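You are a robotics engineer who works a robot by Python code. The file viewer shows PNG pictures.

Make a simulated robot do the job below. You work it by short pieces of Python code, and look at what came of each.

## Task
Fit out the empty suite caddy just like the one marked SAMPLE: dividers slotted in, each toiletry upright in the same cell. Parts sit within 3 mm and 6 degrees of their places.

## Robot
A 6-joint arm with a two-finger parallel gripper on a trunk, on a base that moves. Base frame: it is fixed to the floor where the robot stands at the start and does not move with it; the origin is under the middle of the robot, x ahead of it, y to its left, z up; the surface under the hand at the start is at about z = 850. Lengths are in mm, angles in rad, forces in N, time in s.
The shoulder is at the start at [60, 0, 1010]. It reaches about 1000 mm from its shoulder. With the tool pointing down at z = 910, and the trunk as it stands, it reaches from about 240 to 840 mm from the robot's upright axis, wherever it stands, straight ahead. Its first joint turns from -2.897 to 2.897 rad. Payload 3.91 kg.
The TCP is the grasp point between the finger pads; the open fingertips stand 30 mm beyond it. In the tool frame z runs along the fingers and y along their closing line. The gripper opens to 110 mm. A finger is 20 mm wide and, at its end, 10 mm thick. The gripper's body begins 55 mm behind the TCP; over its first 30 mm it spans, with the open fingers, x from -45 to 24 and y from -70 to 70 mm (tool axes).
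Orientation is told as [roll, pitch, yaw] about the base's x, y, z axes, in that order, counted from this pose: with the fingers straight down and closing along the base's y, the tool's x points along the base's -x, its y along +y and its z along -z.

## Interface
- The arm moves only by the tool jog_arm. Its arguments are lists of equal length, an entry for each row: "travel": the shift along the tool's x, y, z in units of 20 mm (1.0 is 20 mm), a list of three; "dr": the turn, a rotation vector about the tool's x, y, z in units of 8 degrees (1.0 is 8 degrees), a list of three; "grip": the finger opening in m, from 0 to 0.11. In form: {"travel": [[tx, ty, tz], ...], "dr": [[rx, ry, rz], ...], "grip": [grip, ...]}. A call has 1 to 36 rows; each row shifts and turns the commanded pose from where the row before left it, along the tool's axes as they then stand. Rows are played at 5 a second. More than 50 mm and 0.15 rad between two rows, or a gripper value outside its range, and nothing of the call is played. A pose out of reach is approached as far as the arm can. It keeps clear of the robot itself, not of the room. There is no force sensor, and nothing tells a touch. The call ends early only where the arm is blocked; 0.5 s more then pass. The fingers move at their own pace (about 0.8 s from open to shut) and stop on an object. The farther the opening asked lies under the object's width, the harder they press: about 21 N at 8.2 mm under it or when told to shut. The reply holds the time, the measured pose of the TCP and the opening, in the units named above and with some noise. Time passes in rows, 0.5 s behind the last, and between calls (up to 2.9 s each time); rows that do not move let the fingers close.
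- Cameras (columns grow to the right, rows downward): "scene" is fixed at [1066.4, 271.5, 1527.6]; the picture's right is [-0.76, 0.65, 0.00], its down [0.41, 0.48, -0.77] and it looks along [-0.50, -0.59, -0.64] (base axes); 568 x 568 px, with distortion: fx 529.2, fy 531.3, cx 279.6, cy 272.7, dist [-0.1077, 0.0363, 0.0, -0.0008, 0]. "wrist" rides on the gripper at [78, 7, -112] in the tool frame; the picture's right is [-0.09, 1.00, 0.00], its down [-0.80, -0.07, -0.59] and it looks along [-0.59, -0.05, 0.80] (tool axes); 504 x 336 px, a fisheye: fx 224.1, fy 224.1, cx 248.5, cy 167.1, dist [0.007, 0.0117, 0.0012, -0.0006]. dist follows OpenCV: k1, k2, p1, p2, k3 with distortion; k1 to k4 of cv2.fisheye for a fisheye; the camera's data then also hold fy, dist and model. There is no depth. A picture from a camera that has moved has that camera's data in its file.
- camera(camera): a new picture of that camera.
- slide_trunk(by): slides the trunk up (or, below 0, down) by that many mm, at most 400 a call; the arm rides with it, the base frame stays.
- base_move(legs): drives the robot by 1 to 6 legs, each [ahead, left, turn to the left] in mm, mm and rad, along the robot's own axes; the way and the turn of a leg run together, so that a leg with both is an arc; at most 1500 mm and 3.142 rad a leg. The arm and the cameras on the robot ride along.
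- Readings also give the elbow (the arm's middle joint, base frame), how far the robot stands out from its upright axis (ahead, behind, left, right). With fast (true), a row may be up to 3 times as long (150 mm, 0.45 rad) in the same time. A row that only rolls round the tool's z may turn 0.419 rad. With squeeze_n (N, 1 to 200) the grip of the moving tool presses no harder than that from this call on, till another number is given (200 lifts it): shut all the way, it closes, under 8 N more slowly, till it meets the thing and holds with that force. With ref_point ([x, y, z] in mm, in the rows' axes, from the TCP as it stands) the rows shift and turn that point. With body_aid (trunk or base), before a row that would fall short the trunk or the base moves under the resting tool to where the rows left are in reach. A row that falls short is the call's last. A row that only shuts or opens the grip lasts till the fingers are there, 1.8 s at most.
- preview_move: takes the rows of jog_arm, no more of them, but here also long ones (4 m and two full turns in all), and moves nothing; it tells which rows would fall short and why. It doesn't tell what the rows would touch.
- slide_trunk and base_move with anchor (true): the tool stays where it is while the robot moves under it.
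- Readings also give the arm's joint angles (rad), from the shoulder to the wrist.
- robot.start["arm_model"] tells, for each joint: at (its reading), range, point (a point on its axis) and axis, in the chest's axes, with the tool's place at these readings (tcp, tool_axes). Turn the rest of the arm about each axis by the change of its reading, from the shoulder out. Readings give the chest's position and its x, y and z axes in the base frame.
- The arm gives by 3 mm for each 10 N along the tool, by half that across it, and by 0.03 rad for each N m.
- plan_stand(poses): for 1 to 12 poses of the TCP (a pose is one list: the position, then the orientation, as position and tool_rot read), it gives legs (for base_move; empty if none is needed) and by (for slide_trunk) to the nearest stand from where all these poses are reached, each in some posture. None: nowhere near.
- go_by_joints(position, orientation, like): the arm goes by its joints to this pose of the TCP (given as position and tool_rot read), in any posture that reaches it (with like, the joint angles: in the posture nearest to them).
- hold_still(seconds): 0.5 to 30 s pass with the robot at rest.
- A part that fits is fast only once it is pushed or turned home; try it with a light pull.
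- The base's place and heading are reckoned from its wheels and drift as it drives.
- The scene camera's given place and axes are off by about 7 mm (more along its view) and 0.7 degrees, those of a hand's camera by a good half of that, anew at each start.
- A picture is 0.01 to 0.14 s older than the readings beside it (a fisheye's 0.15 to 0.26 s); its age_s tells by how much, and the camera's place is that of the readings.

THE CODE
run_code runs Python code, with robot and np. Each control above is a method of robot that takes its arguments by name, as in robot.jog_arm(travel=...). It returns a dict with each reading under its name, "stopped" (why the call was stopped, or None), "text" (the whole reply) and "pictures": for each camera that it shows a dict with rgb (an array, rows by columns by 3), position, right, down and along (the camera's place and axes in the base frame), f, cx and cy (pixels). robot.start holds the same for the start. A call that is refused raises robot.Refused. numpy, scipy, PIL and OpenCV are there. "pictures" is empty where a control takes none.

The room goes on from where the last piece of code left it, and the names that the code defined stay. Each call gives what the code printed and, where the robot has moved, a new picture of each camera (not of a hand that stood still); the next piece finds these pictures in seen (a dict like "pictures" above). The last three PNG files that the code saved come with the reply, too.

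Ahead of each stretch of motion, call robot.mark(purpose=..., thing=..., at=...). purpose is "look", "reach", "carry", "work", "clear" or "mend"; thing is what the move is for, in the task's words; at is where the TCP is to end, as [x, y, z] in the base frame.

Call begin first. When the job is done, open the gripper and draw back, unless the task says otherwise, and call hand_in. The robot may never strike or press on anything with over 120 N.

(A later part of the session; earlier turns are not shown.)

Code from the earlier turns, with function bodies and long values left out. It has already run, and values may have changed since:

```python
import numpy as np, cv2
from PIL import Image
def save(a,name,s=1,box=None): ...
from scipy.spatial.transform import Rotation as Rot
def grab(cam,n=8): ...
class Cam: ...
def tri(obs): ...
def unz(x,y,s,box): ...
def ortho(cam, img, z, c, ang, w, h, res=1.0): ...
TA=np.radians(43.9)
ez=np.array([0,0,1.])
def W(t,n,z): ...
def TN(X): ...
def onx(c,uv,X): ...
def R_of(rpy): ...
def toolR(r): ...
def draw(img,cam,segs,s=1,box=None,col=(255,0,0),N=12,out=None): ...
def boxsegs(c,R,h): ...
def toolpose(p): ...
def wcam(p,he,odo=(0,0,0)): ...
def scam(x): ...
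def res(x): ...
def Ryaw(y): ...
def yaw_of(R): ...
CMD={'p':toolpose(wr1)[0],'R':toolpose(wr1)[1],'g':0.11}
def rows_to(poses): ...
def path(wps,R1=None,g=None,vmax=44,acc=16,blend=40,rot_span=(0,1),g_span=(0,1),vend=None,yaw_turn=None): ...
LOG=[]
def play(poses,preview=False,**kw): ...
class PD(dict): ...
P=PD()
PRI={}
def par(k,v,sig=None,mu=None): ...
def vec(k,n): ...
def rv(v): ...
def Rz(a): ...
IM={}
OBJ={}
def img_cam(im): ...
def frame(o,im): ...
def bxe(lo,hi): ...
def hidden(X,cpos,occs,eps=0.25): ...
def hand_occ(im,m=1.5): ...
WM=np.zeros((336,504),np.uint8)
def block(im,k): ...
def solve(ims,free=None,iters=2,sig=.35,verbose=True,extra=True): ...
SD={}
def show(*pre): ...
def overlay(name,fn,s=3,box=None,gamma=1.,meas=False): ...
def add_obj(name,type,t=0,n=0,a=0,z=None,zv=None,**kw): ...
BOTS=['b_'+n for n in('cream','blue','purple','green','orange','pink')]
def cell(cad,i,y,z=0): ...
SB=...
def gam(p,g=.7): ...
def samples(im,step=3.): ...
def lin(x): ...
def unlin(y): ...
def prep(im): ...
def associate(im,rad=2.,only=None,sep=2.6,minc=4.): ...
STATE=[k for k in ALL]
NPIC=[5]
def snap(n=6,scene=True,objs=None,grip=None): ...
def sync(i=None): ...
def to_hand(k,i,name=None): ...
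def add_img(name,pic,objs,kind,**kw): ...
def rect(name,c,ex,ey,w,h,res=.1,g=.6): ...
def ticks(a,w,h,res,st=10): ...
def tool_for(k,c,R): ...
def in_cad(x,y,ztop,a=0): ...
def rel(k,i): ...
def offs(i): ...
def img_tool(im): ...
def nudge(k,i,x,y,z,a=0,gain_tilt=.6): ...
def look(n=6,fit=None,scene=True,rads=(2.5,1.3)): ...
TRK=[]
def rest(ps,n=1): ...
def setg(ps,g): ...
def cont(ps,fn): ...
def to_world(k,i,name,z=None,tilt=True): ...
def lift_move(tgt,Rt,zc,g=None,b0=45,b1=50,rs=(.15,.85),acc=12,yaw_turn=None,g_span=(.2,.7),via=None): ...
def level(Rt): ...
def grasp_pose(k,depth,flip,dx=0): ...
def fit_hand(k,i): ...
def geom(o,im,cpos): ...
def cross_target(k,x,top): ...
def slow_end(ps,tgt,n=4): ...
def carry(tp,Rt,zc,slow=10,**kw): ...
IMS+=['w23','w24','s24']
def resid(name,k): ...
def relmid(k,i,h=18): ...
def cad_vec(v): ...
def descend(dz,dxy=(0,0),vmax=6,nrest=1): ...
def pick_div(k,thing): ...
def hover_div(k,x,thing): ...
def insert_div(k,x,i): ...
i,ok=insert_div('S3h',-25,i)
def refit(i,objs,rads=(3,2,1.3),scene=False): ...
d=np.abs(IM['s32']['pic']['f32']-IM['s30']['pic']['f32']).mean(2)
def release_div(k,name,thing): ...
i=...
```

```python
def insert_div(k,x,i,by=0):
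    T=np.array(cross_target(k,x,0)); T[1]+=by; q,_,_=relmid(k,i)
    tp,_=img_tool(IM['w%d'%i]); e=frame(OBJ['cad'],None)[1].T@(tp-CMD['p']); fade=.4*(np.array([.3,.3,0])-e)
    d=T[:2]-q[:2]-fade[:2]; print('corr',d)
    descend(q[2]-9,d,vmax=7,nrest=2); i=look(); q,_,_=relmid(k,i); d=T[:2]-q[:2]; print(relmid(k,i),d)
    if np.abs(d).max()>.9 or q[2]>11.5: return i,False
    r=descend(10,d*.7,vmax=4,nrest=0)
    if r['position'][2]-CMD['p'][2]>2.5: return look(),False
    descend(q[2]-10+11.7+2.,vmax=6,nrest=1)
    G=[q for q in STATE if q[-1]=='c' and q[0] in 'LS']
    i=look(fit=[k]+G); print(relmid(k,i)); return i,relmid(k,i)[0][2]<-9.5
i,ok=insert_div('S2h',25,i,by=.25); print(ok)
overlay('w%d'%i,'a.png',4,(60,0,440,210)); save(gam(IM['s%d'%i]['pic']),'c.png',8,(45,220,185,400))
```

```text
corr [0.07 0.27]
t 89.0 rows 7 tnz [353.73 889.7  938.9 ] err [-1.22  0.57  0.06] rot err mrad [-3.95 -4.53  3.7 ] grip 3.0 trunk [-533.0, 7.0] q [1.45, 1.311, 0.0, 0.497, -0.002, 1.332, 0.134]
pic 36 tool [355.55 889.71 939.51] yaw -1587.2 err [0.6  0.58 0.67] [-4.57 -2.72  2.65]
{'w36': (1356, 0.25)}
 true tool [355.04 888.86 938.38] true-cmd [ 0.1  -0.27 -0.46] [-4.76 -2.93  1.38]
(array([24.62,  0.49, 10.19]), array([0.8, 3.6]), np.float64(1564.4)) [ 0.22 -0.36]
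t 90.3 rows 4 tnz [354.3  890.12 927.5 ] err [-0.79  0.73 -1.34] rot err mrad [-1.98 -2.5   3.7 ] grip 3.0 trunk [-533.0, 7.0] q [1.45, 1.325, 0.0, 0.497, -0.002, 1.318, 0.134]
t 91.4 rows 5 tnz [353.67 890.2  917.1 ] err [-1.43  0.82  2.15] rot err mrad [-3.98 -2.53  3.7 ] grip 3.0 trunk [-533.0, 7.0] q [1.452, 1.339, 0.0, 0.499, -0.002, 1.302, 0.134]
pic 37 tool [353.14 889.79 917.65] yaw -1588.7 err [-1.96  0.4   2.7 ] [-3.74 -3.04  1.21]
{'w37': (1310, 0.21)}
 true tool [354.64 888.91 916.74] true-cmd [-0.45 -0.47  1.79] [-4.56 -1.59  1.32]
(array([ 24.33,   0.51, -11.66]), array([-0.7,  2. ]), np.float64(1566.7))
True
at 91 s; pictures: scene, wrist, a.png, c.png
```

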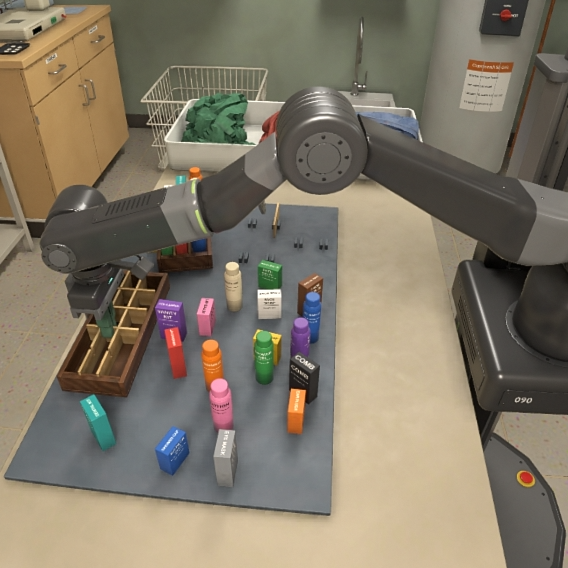

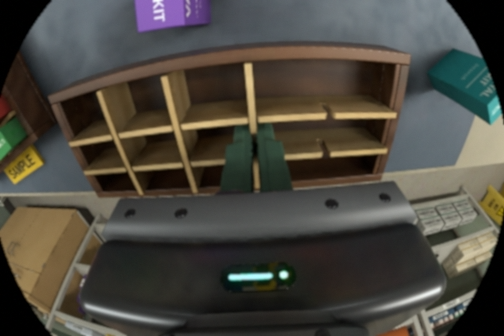

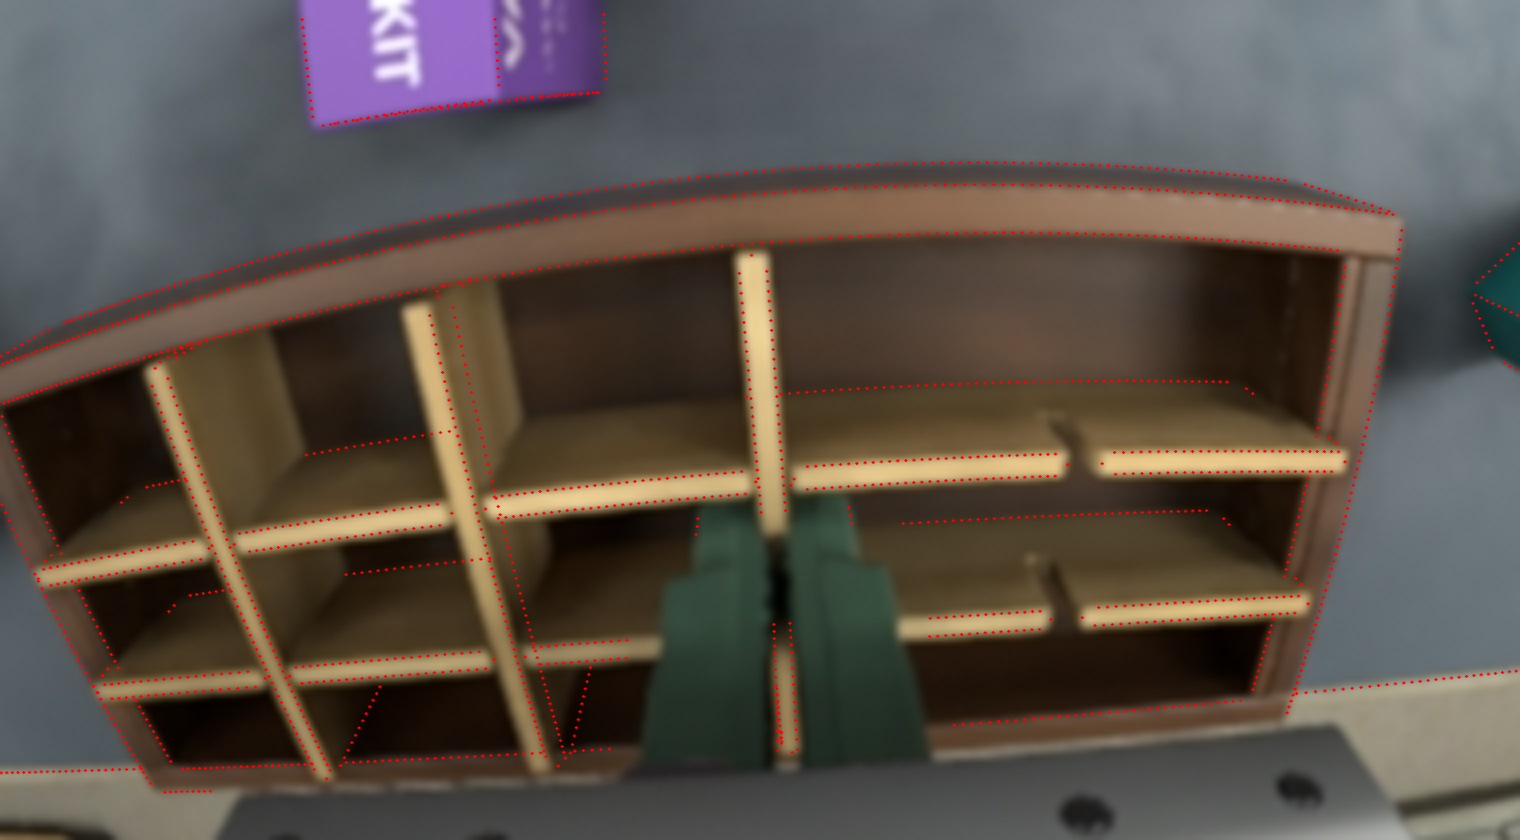

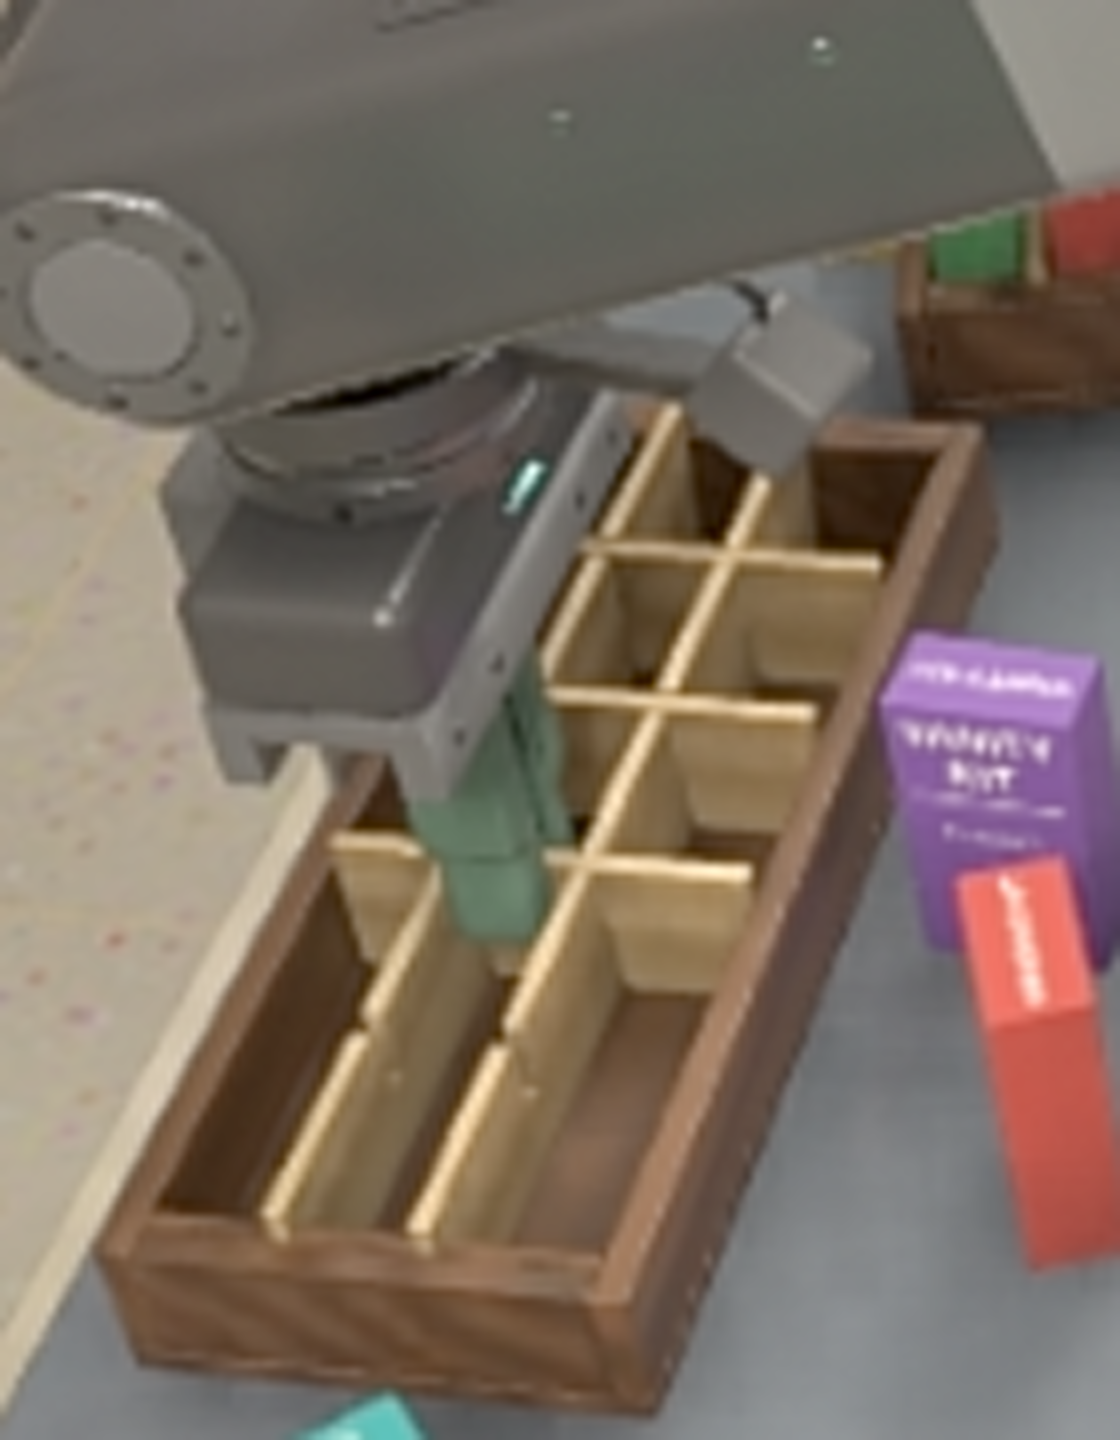

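```python
def put_in_cad(k,x,y,a):
    c,_=in_cad(x,y,0); q=TN(c); P[k+'.t'],P[k+'.n'],P[k+'.a']=q[0],q[1],P['cad.a']+a*1e3
    PRI[k+'.t']=(q[0],.8);PRI[k+'.n']=(q[1],.8);PRI[k+'.a']=(P[k+'.a'],15)
    if OBJ[k].get('tilt'): P[k+'.rx']=0;P[k+'.ry']=0
put_in_cad('S3c',-25.4,-.1,np.pi/2)
def look(n=6,fit=None,scene=True,rads=(2.5,1.3)):
    i=snap(n,scene); nm='w%d'%i
    associate(IM[nm],3); solve([nm],free=lambda k:k.startswith(nm+'.'),verbose=False)
    for rad in rads:
        associate(IM[nm],min(rad,2) if fit else rad); solve([nm],free=lambda k:k.startswith(nm+'.') or (fit is not None and any(k.startswith(f+'.') for f in fit)),verbose=rad==rads[-1])
    tp,R=img_tool(IM[nm]); print(' true tool',TN(tp),'true-cmd',TN(tp-CMD['p']),TN(Rot.from_matrix(R@CMD['R'].T).as_rotvec()*1e3))
    TRK.append((i,dict(CMD),tp,R,LOG[-1][1]['joint angles']))
    return i
def pick_div(k,thing,comp):
    tgt,Rt=grasp_pose(k,15,True,-4); tgt=tgt+[0,0,1.5]+comp
    ps=setg(rest(lift_move(tgt,rv([0,0,-.005])@Rt,1012,b0=50,b1=60,rs=(.14,.8))),0.)
    robot.mark(purpose="reach",thing=thing,at=list(tgt))
    r=play(ps); i=look(); to_hand(k,i); fit_hand(k+'h',i); return i
i=release_div('S2h','S2c','third short divider'); overlay('w%d'%i,'b.png',4,(60,0,440,210))
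i=pick_div('S1','fourth short divider',W(1,.6,0))
if 2<LOG[-1][1]['gripper_width']<5:
    i=hover_div('S1h',75,'fourth short divider into the notches of the long dividers')
    overlay('w%d'%i,'a.png',4,(60,0,440,210)); save(gam(IM['s%d'%i]['pic']),'c.png',8,(45,220,185,400))
```

```text
t 92.2 rows 1 tnz [354.91 888.9  914.8 ] err [-0.18 -0.48 -0.15] rot err mrad [-1.98 -2.5   3.7 ] grip 19.8 trunk [-533.0, 7.0] q [1.452, 1.34, 0.0, 0.503, 0.0, 1.299, 0.133]
pic 38 tool [353.88 887.55 915.4 ] yaw -1588.8 err [-1.22 -1.83  0.45] [-3.43 -0.41  1.13]
{'w38': (1387, 0.22)}
 true tool [354.44 888.47 915.04] true-cmd [-0.66 -0.92  0.09] [-3.75 -0.46  1.04]
{'L1c': array([-0.09, 11.16]), 'L2c': array([ -0.34, -18.85]), 'S2c': array([24.29,  0.51]), 'S3c': array([-25.72,   0.4 ]), 'S4c': array([-75.51,   0.37])}
t 97.2 rows 23 tnz [-38.45 638.6  909.7 ] err [-0.22  1.53 -0.41] rot err mrad [ 2.9   4.07 -1.65] grip 3.1 trunk [-533.0, 7.0] q [2.11, 1.072, 0.0, 1.129, 0.002, 0.942, 1.051]
pic 39 tool [-38.34 636.7  909.11] yaw -3166.4 err [-0.11 -0.36 -1.  ] [ 1.51  3.92 -1.82]
{'w39': (400, 0.31)}
 true tool [-37.86 637.27 908.56] true-cmd [ 0.37  0.2  -1.55] [ 2.61  4.14 -2.35]
{'w39': (407, 0.3)}
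S1h.p0=2.18(0.29) S1h.p1=-0.82(0.09) S1h.p2=15.09(0.68) S1h.r0=0.11(5.96) S1h.r1=-12.22(3.92) S1h.r2=-3135.47(2.42)
t 102.7 rows 27 tnz [404.2 884.7 956.4] err [-1.68 -1.28 -1.61] rot err mrad [ 2.   -1.39 -0.89] grip 2.9 trunk [-533.0, 7.0] q [1.382, 1.288, 0.0, 0.494, 0.0, 1.365, 0.215]
pic 40 tool [405.64 885.61 957.  ] yaw -1600.2 err [-0.23 -0.37 -1.01] [ 1.92 -1.76 -0.92]
{'w40': (1250, 0.2)}
 true tool [405.79 884.37 956.22] true-cmd [-0.09 -1.61 -1.79] [ 3.72 -0.69 -1.77]
S1h.p0=2.73(0.24) S1h.p1=0.01(0.11) S1h.p2=14.96(0.68) S1h.r0=-0.17(5.98) S1h.r1=0.21(3.84) S1h.r2=-3146.81(3.18)
(array([75.36,  2.36, 28.66]), array([-0.9, -5.8]), np.float64(1550.5)) [75.1   0.12 47.3   1.57]
at 103 s; pictures: scene, wrist, b.png, a.png, c.png
```

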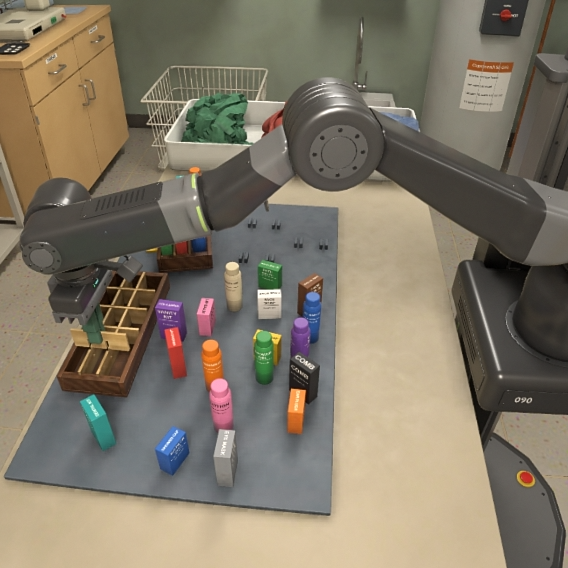

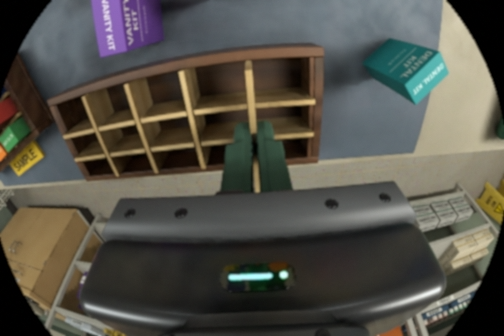

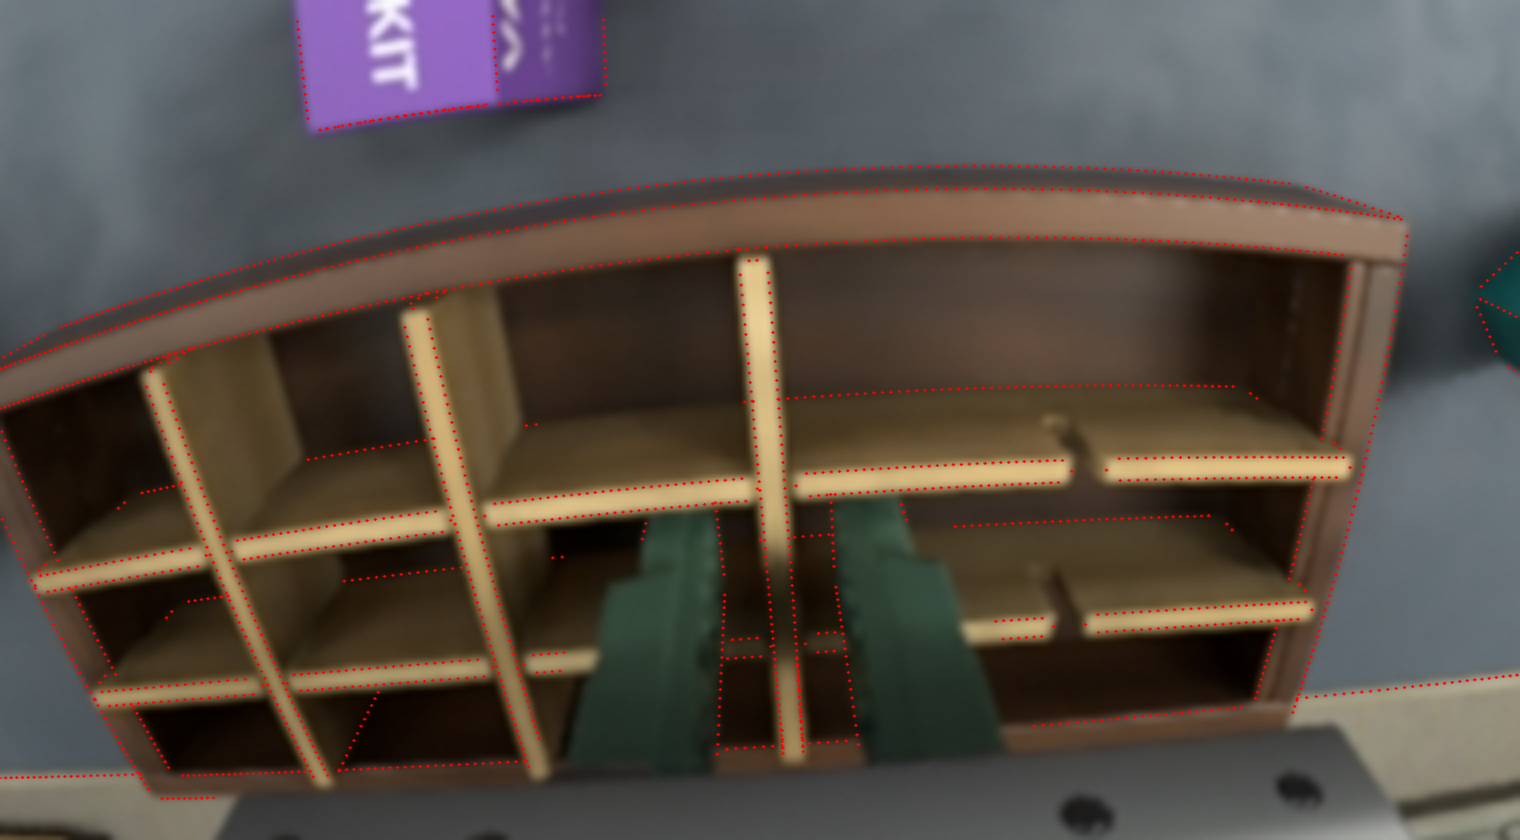

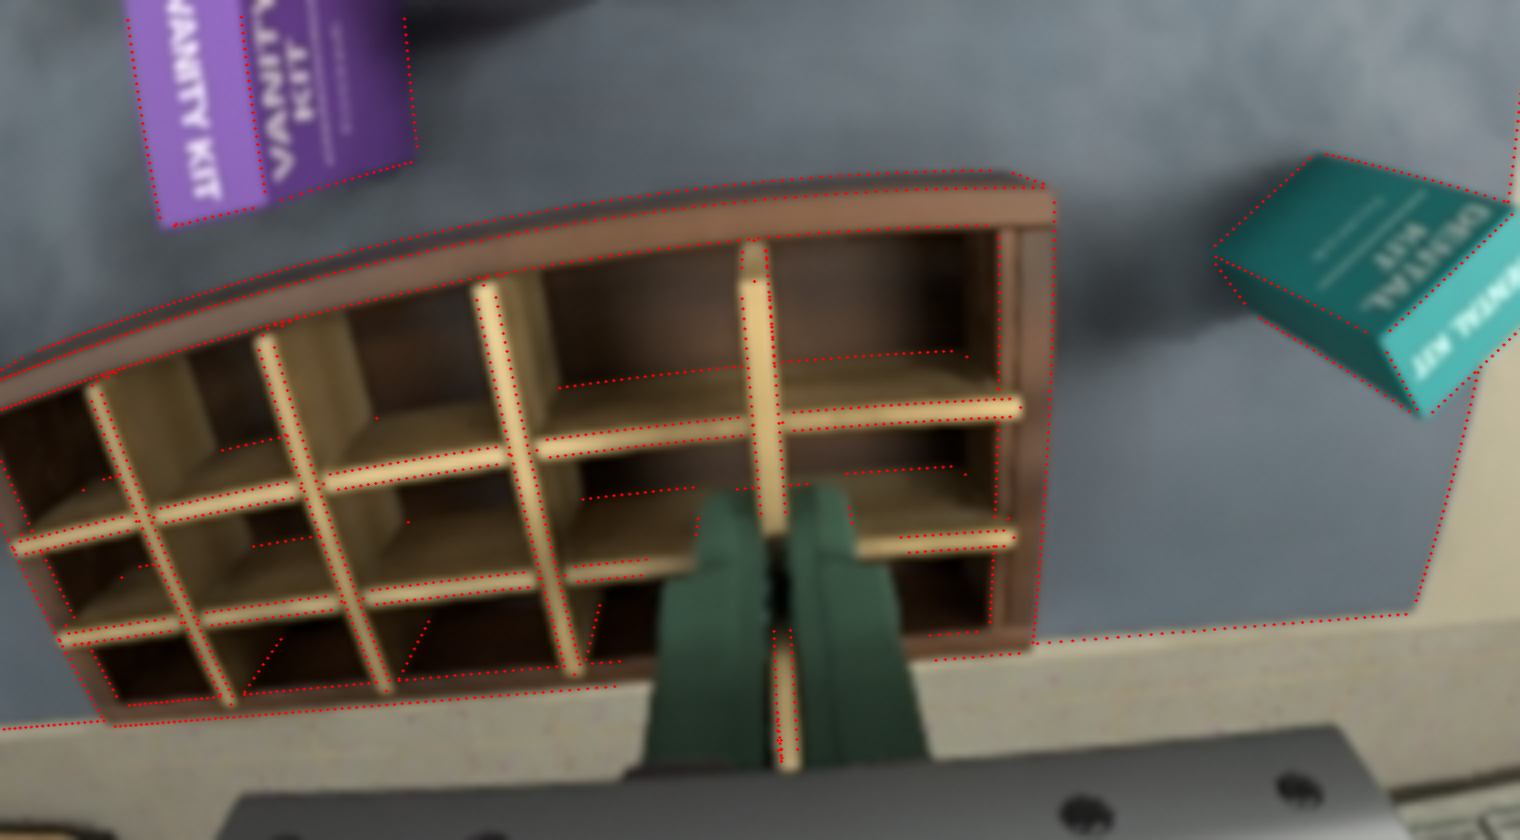

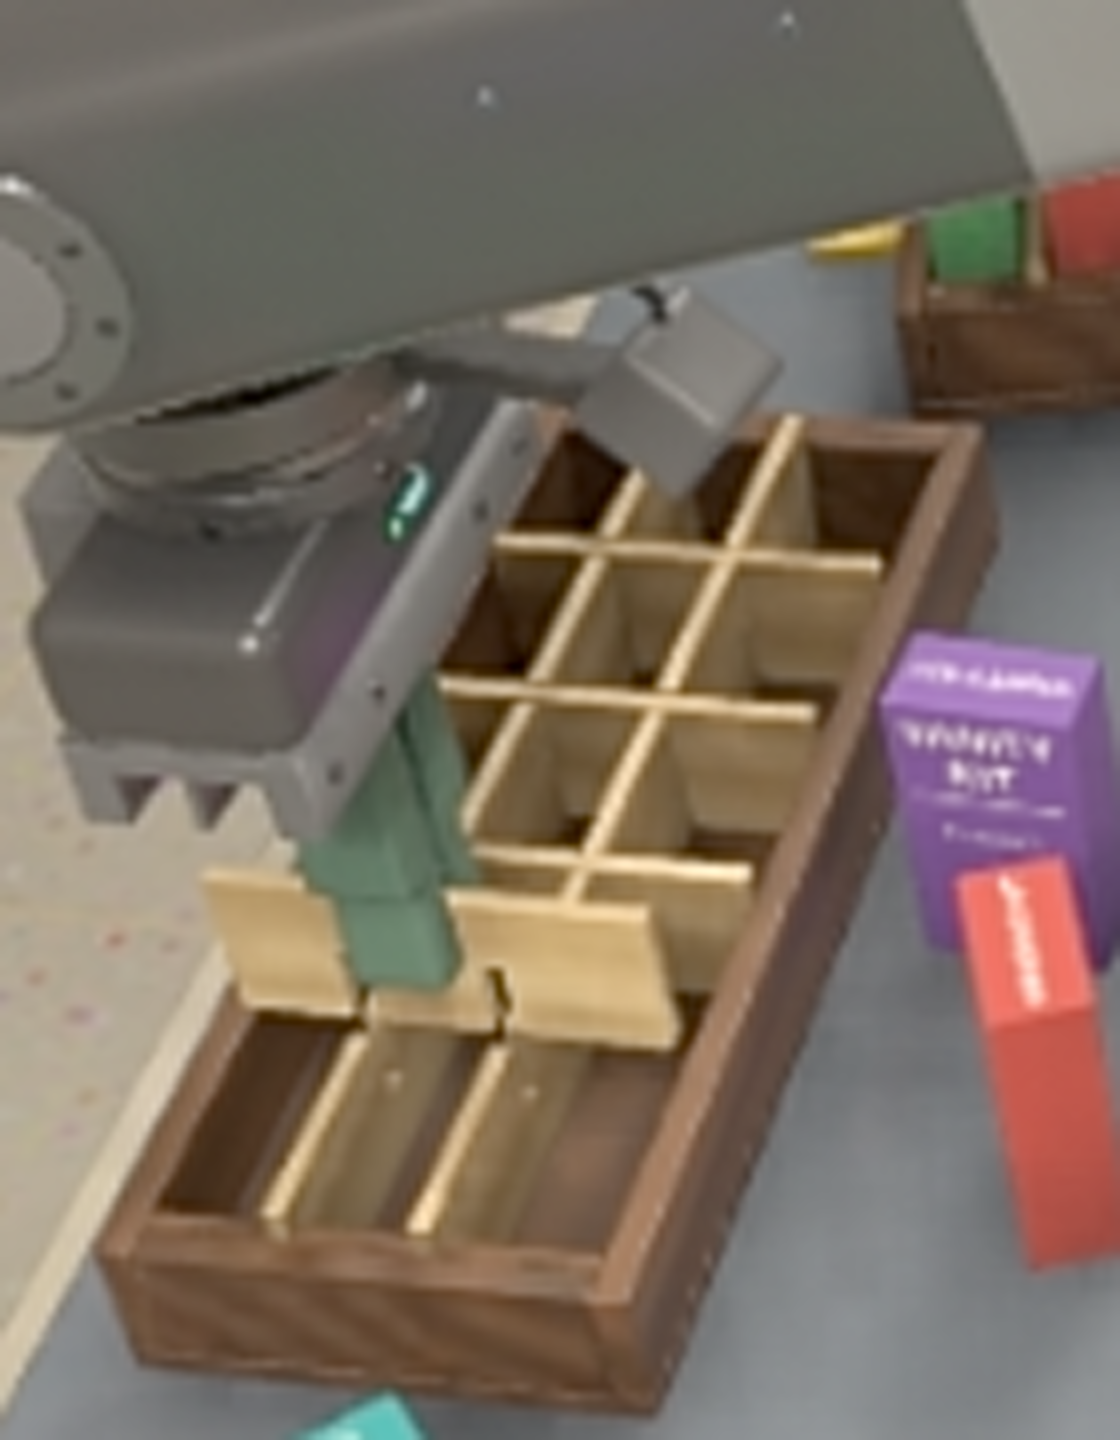

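```python
T=cross_target('S1h',75,0); q,_,yw=relmid('S1h',i)
tp=CMD['p']+cad_vec([(T[0]-q[0])*.5,(T[1]-q[1])*.8,-1.5]); Rt=rv([0,0,(T[3]-yw*1e-3)*.85])@CMD['R']
play(rest([(tp,Rt,0.)],2)); i=look(); q,_,yw=relmid('S1h',i); print(q,yw,T)
if np.abs(q[:2]-np.array(T[:2])).max()<1:
    i,ok=insert_div('S1h',75,i); print(ok)
overlay('w%d'%i,'a.png',4,(60,0,440,210)); save(gam(IM['s%d'%i]['pic']),'c.png',8,(45,220,185,400))
```

```text
t 103.4 rows 3 tnz [405.69 888.92 956.  ] err [-0.03  1.15 -0.51] rot err mrad [ 3.98 -1.39  1.44] grip 2.9 trunk [-533.0, 7.0] q [1.384, 1.297, 0.0, 0.475, 0.0, 1.374, 0.197]
pic 41 tool [405.4  887.09 955.97] yaw -1584.4 err [-0.32 -0.68 -0.54] [ 2.26 -1.88  1.26]
{'w41': (1259, 0.2)}
 true tool [405.84 887.17 956.01] true-cmd [ 0.12 -0.6  -0.5 ] [ 3.95 -0.44  1.16]
[75.41 -0.43 28.45] 1567.1 (np.float64(75.10070919057702), np.float64(0.12478432387139549), 0, np.float64(1.5665906160227538))
corr [-0.39  0.68]
t 104.9 rows 7 tnz [404.97 888.22 935.3 ] err [-0.37  1.13 -1.76] rot err mrad [ 3.98 -1.39  1.44] grip 2.9 trunk [-533.0, 7.0] q [1.384, 1.321, 0.0, 0.483, 0.0, 1.342, 0.195]
pic 42 tool [404.25 886.88 934.62] yaw -1585.9 err [-1.09 -0.21 -2.44] [ 1.67 -2.21 -0.21]
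{'w42': (1316, 0.19)}
 true tool [404.86 886.98 935.63] true-cmd [-0.48 -0.11 -1.43] [ 4.24 -0.31  1.15]
(array([74.44, -0.24,  8.07]), array([-1.2, -6.4]), np.float64(1567.1)) [0.66 0.37]
t 106.1 rows 4 tnz [405.17 887.58 925.6 ] err [-0.64  0.74 -1.46] rot err mrad [ 3.98 -1.39  1.44] grip 2.9 trunk [-533.0, 7.0] q [1.384, 1.333, 0.0, 0.483, 0.0, 1.33, 0.197]
t 107.2 rows 5 tnz [405.45 887.44 918.5 ] err [-0.36  0.6   3.21] rot err mrad [ 3.98 -1.39  1.44] grip 2.9 trunk [-533.0, 7.0] q [1.384, 1.344, 0.0, 0.487, 0.0, 1.314, 0.197]
pic 43 tool [405.35 885.93 917.33] yaw -1583.2 err [-0.46 -0.91  2.04] [ 2.63 -0.49  2.45]
{'w43': (1299, 0.21)}
 true tool [405.49 886.54 916.69] true-cmd [-0.32 -0.3   1.4 ] [2.57 0.53 1.52]
(array([ 75.18,   0.18, -10.96]), array([-1.6, -4.6]), np.float64(1571.5))
True
at 107 s; pictures: scene, wrist, a.png, c.png
```

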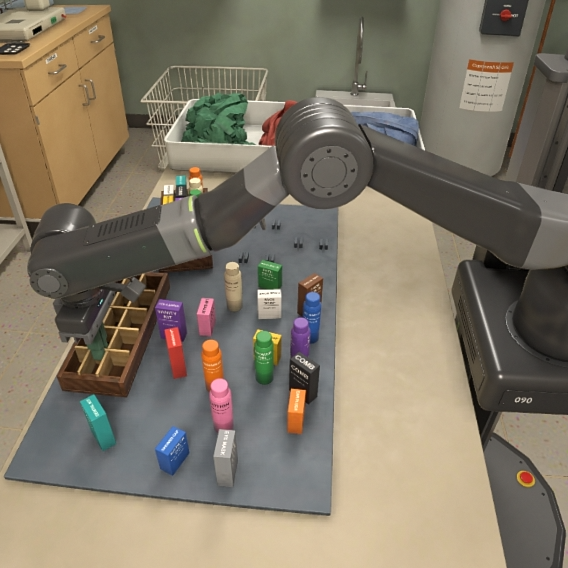

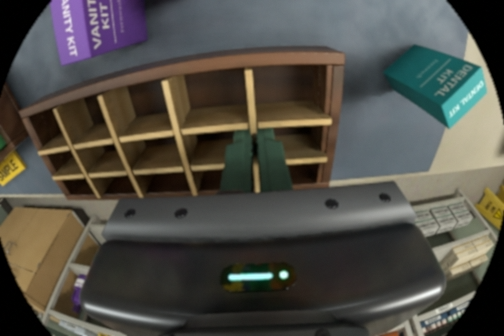

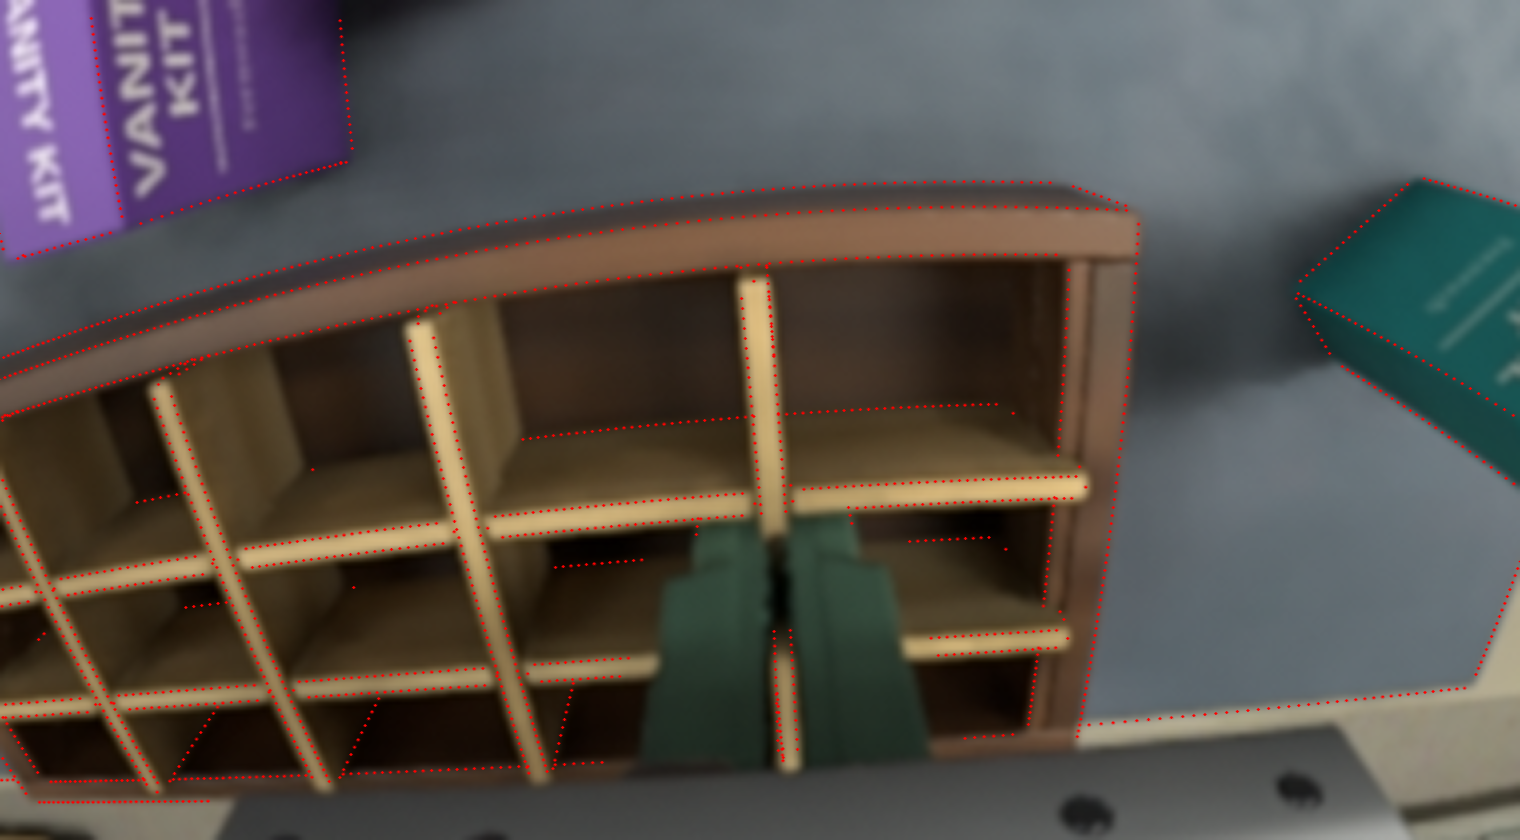

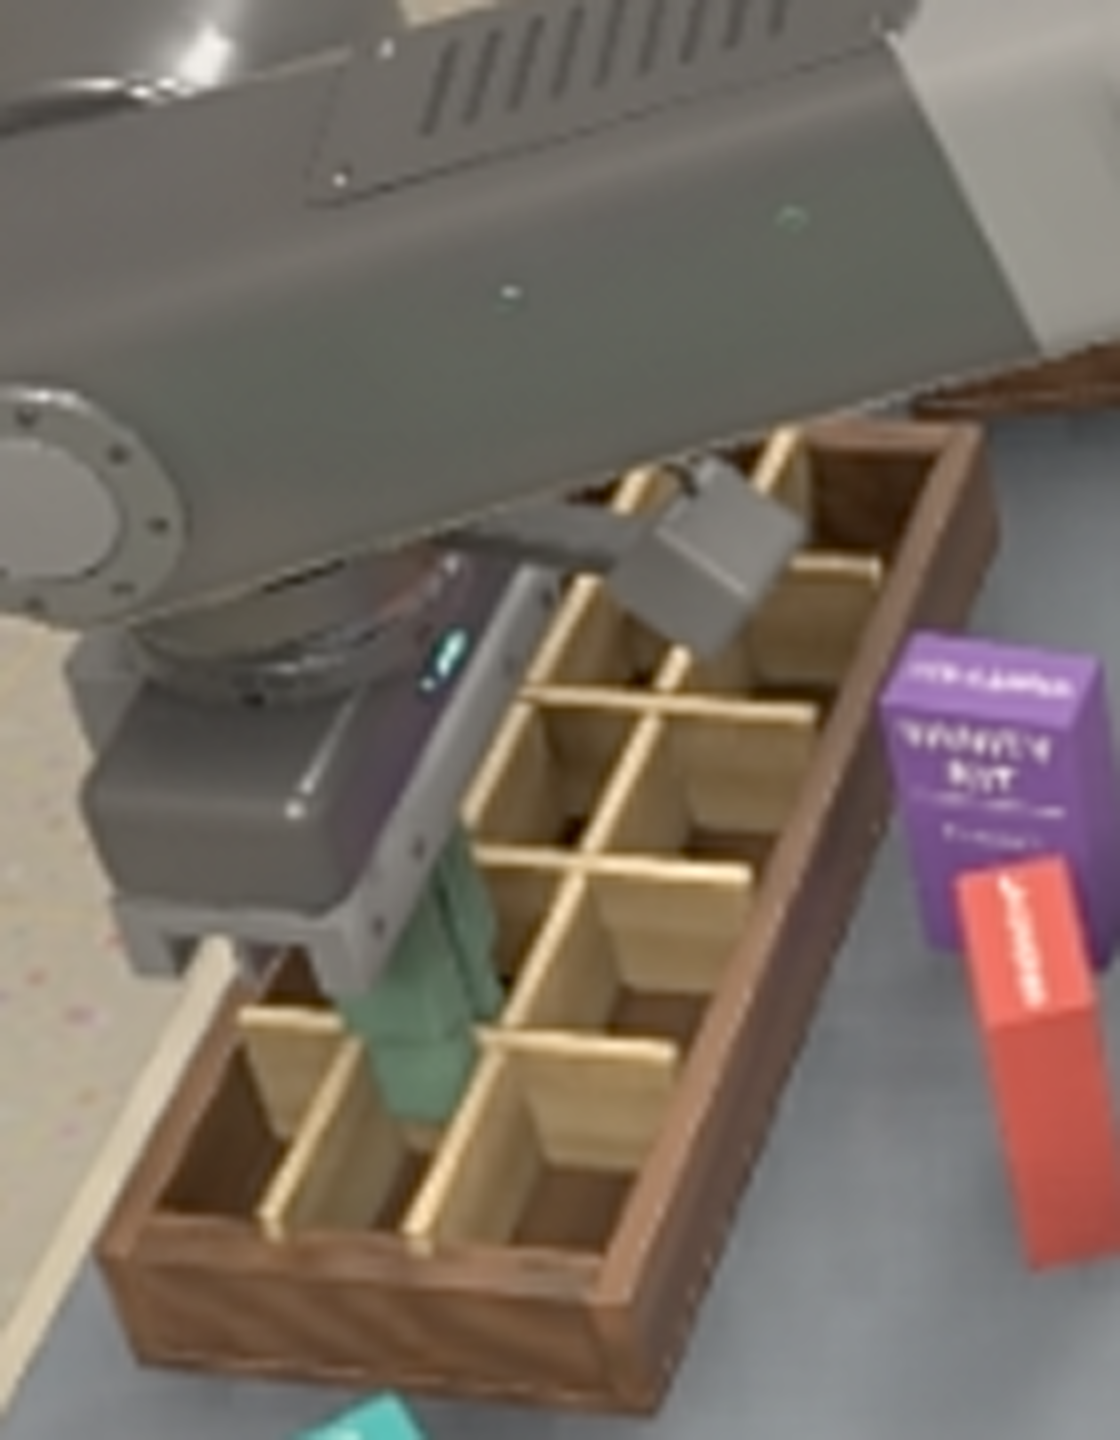

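```python
i=release_div('S1h','S1c','fourth short divider')
GRID=['L1c','L2c','S1c','S2c','S3c','S4c']
IMS+=['w30','w35','w40']
IMS=[k for k in IMS]
# pictures taken while the grid was still being built only serve for the fixed things
for n in('w30','w35','w40'): associate(IM[n],1.5,only=['cad','mat','smp','teal','purple','F'])
solve([n for n in IMS if n not in('w16','w19','w21','w24','s24')],free=lambda k:k.split('.')[0] not in GRID)
show('cad','he.','zm','tall','low','B.','C.')
def best_view(k,names):
    c,R=frame(OBJ[k],None); out=[]
    for n in names:
        im=IM[n]
        if k not in im['objs']: continue
        cam=img_cam(im); X=c+np.array([[x,0,.3] for x in(-18,-9,0,9,18)])@R.T; u=cam.proj(X)
        H,Wd=im['g'][0].shape
        if not((u[:,0]>3)&(u[:,0]<Wd-4)&(u[:,1]>3)&(u[:,1]<H-4)).all() or ((X-cam.pos)@cam.R[:,2]<10).any(): continue
        if im['kind']=='w' and not WM[u[:,1].astype(int),u[:,0].astype(int)].all(): continue
        if hidden(X,cam.pos,[geom(OBJ[q],im,cam.pos)[1] for q in im['objs']]+[hand_occ(im)]).any(): continue
        v=cam.proj(np.array([c,c+R[:,0],c+R[:,1]])); out.append((abs(np.linalg.det(v[1:]-v[0])),n))
    return [n for _,n in sorted(out,reverse=True)]
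names=['s4']+[n for n in IM if n[0]=='w' and 'S' in IM[n]]
USE=SB['far']+SB['mid']
rows=[]
for k in USE:
    row=[]
    for kk in(k,'s_'+k):
        c,R=frame(OBJ[kk],None); b=best_view(kk,names)
        for n in([b[0],'s4'] if b else ['s4','s4']):
            a=rect(n,c,R[:,0],-R[:,1],48,26,.2,.9).copy(); cv2.putText(a,kk+' '+n,(2,12),0,.45,(255,0,0),1); row.append(a)
    rows.append(np.concatenate(row,1))
    print(k,[round(P[k+'.'+q],1) for q in 'tn'],round(np.degrees(P[k+'.a']*1e-3),1),[round(SD.get(k+'.'+q,0),1) for q in 'tna'])
Image.fromarray(np.concatenate(rows,0)).save('a.png')
```

```text
t 108.0 rows 1 tnz [405.1  887.23 913.7 ] err [-0.71  0.39 -1.59] rot err mrad [ 3.98 -1.39  1.44] grip 20.2 trunk [-533.0, 7.0] q [1.384, 1.347, 0.0, 0.489, 0.002, 1.311, 0.197]
pic 44 tool [404.71 885.58 914.63] yaw -1584.2 err [-1.1  -1.26 -0.65] [ 2.62 -0.97  1.41]
{'w44': (1289, 0.2)}
 true tool [405.36 886.18 914.53] true-cmd [-0.45 -0.66 -0.76] [3.72 0.95 0.99]
{'L1c': array([ 0.12, 10.8 ]), 'L2c': array([ -0.  , -19.26]), 'S1c': array([75.12, -0.2 ]), 'S2c': array([24.55,  0.24]), 'S3c': array([-25.62,  -0.07]), 'S4c': array([-74.96,   0.57])}
{'s4': (1399, 0.23), 's0': (25, 0.5), 's1': (14, 0.24), 'w0': (436, 0.31), 'w1': (476, 0.28), 'w2': (889, 0.19), 'w3': (887, 0.19), 'w4': (888, 0.19), 'w5': (874, 0.17), 'w6': (832, 0.14), 'w7': (764, 0.24), 'w8': (697, 0.3), 's8': (611, 0.2), 'w9': (697, 0.27), 'w15': (533, 0.18), 'w22': (731, 0.19), 'w23': (617, 0.25), 'w30': (754, 0.29), 'w35': (756, 0.28), 'w40': (745, 0.23)}
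cad.t=330.79(0.25) cad.n=882.92(0.25) cad.a=-15.69(0.84)
he.p0=-2.49(0.16) he.r0=-6.00(0.94) he.p1=-4.96(0.09) he.r1=3.92(1.12) he.p2=0.41(0.38) he.r2=-1.34(0.59) he.f=-0.08(0.57) he.cx=-0.10(0.24) he.cy=0.26(0.21) he.b=-0.17(0.04)
zm=857.06(0.43)
tall.l=41.58(0.08) tall.w=21.54(0.05) tall.h=73.83(0.12)
low.l=41.61(0.07) low.w=21.60(0.06) low.h=51.87(0.11)
B.rc=11.79(0.04) B.rb=15.00(0.03) B.h=97.60(0.14) B.hc=13.00(0.00) B.hb=22.00(0.00)
C.l=269.68(0.22) C.w=109.77(0.08) C.h=37.19(0.11) C.e=11.22(0.07) C.s=7.48(0.04) C.f=8.03(0.13)
white [254.2, 624.4] -82.1 [np.float64(0.3), np.float64(0.3), np.float64(7.5)]
yellow [361.0, 617.8] 77.4 [np.float64(0.3), np.float64(0.3), np.float64(3.9)]
blue [568.3, 729.6] -22.6 [np.float64(0.4), np.float64(0.4), np.float64(10.9)]
orange [485.9, 561.5] -2.3 [np.float64(0.4), np.float64(0.3), np.float64(6.8)]
green [174.2, 630.8] 72.1 [np.float64(0.2), np.float64(0.2), np.float64(3.4)]
teal [541.6, 844.2] 42.4 [np.float64(0.3), np.float64(0.3), np.float64(3.6)]
black [430.6, 553.5] 51.4 [np.float64(0.3), np.float64(0.3), np.float64(6.5)]
purple [324.0, 788.1] 84.3 [np.float64(0.2), np.float64(0.2), np.float64(2.4)]
brown [238.2, 551.4] -41.5 [np.float64(0.3), np.float64(0.3), np.float64(8.1)]
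red [397.6, 763.4] 21.7 [np.float64(0.3), np.float64(0.3), np.float64(3.6)]
at 108 s; pictures: scene, wrist, a.png
```

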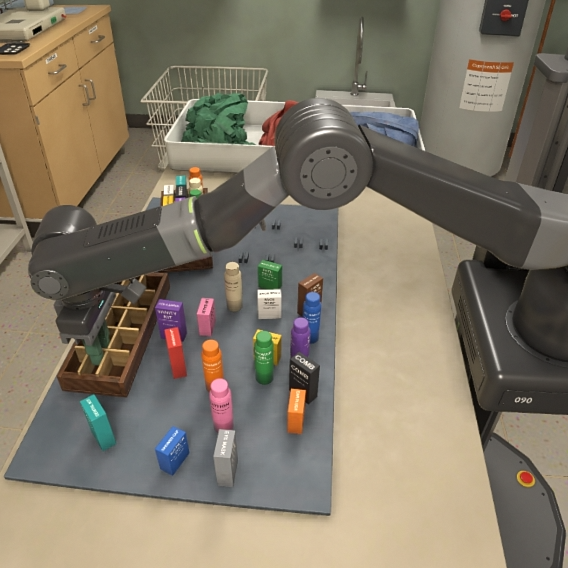

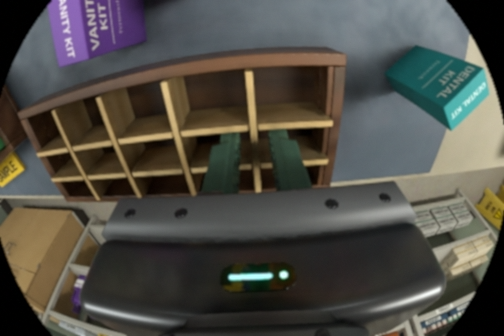

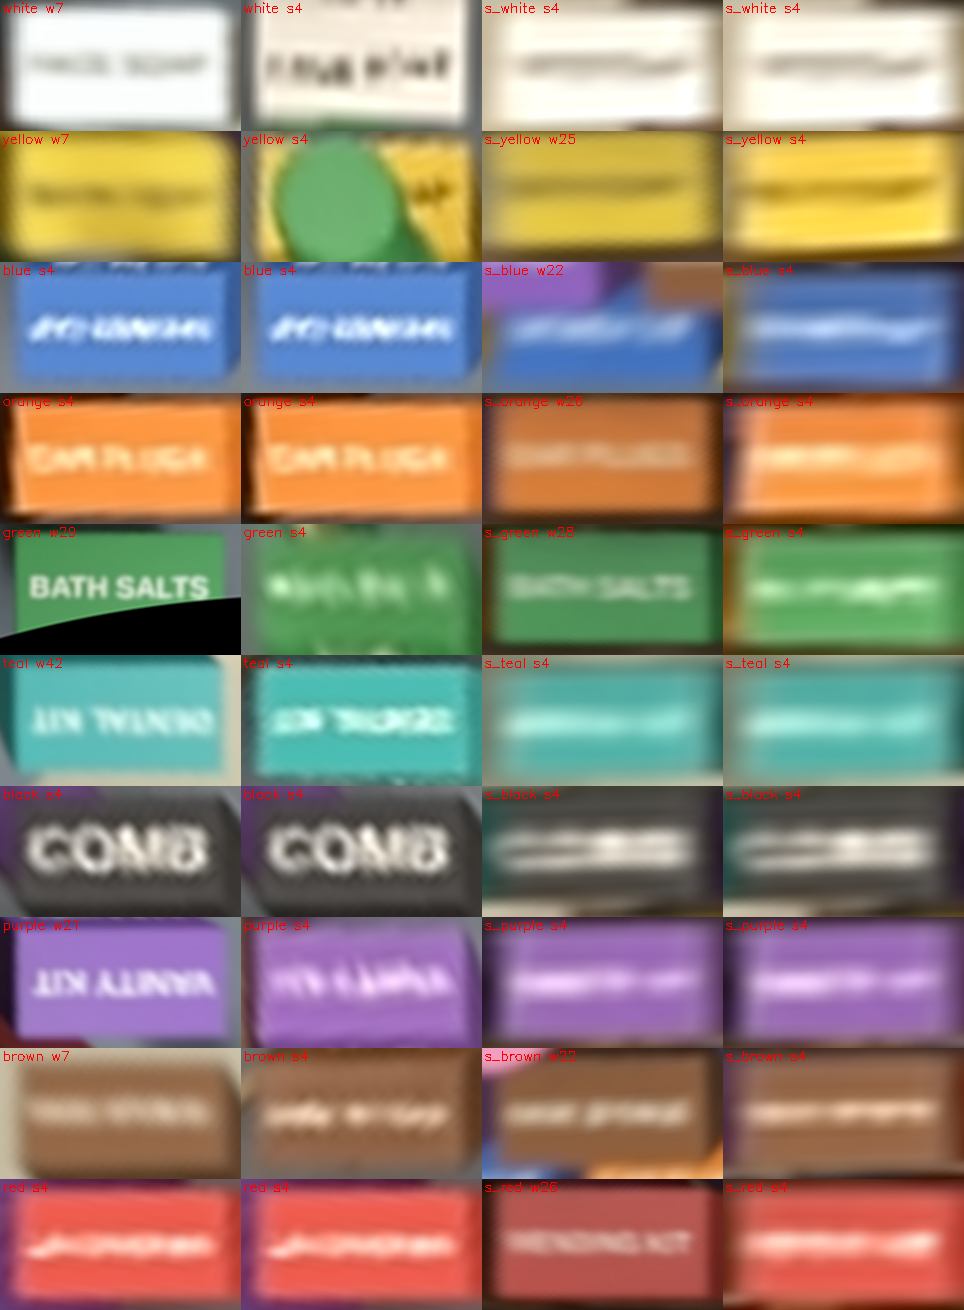

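```python
def unwrap(k,n,z0=-22,z1=-62):
    im=IM[n]; cam=img_cam(im); c,_=frame(OBJ[k],im)
    a=np.radians(np.arange(-180,180,1.)); z=np.arange(z0,z1,-.4); N=np.stack([np.cos(a+TA),np.sin(a+TA),0*a],1)
    X=c+N[None]*15+z[:,None,None]*ez; u=cam.proj(X).astype(np.float32)
    V=cam.pos-X; V/=np.linalg.norm(V,axis=2)[...,None]; cs_=(V*N[None]).sum(2)
    H,Wd=im['g'][0].shape; ok=(cs_>.15)&(u[...,0]>1)&(u[...,0]<Wd-2)&(u[...,1]>1)&(u[...,1]<H-2)&((X-cam.pos)@cam.R[:,2]>10)
    if im['kind']=='w': ok[ok]&=WM[u[ok][:,1].astype(int),u[ok][:,0].astype(int)]>0
    if ok.any(): ok[ok]&=~hidden(X[ok],cam.pos,[geom(OBJ[q],im,cam.pos)[1] for q in im['objs'] if q!=k]+[hand_occ(im)])
    f=cv2.remap(im['pic']['f32'].astype(np.float32),u[...,0],u[...,1],cv2.INTER_CUBIC); f=255*(np.maximum(f,0)/255)**.7
    sc_=(ok*cs_*cam.fx/np.linalg.norm(cam.pos-c)).sum()
    return np.clip(f*ok[...,None],0,255).astype(np.uint8),sc_
rows=[]
for k in SB['near']:
    row=[]
    for kk,cand in((k,['s4','w1','w7','w8','w16','w22']),('s_'+k,['s4','w4','w6','w22','w23','w34'])):
        U=sorted([(unwrap(kk,n)+(n,)) for n in cand],key=lambda q:-q[1])[:3]; col=[]
        for a,_,n in U:
            a=cv2.resize(a,None,fx=2,fy=1); 
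            for x in range(0,720,60): a[:(12 if x%180==0 else 5),x]=(255,0,0)
            cv2.putText(a,kk+' '+n,(2,95),0,.45,(255,0,0),1); col.append(a)
        row.append(np.concatenate(col,0))
    rows.append(np.concatenate(row,1))
Image.fromarray(np.concatenate(rows,0)).save('a.png')
for k in BOTS+['pinkb','grey']: print(k,[round(P[k+'.'+q],1) for q in 'tn'])
```

```text
b_cream [239.2, 691.5]
b_blue [307.7, 546.6]
b_purple [370.7, 563.2]
b_green [404.8, 617.9]
b_orange [430.5, 695.2]
b_pink [504.2, 669.4]
pinkb [298.0, 732.3]
grey [579.6, 651.4]
at 108 s; pictures: a.png
```

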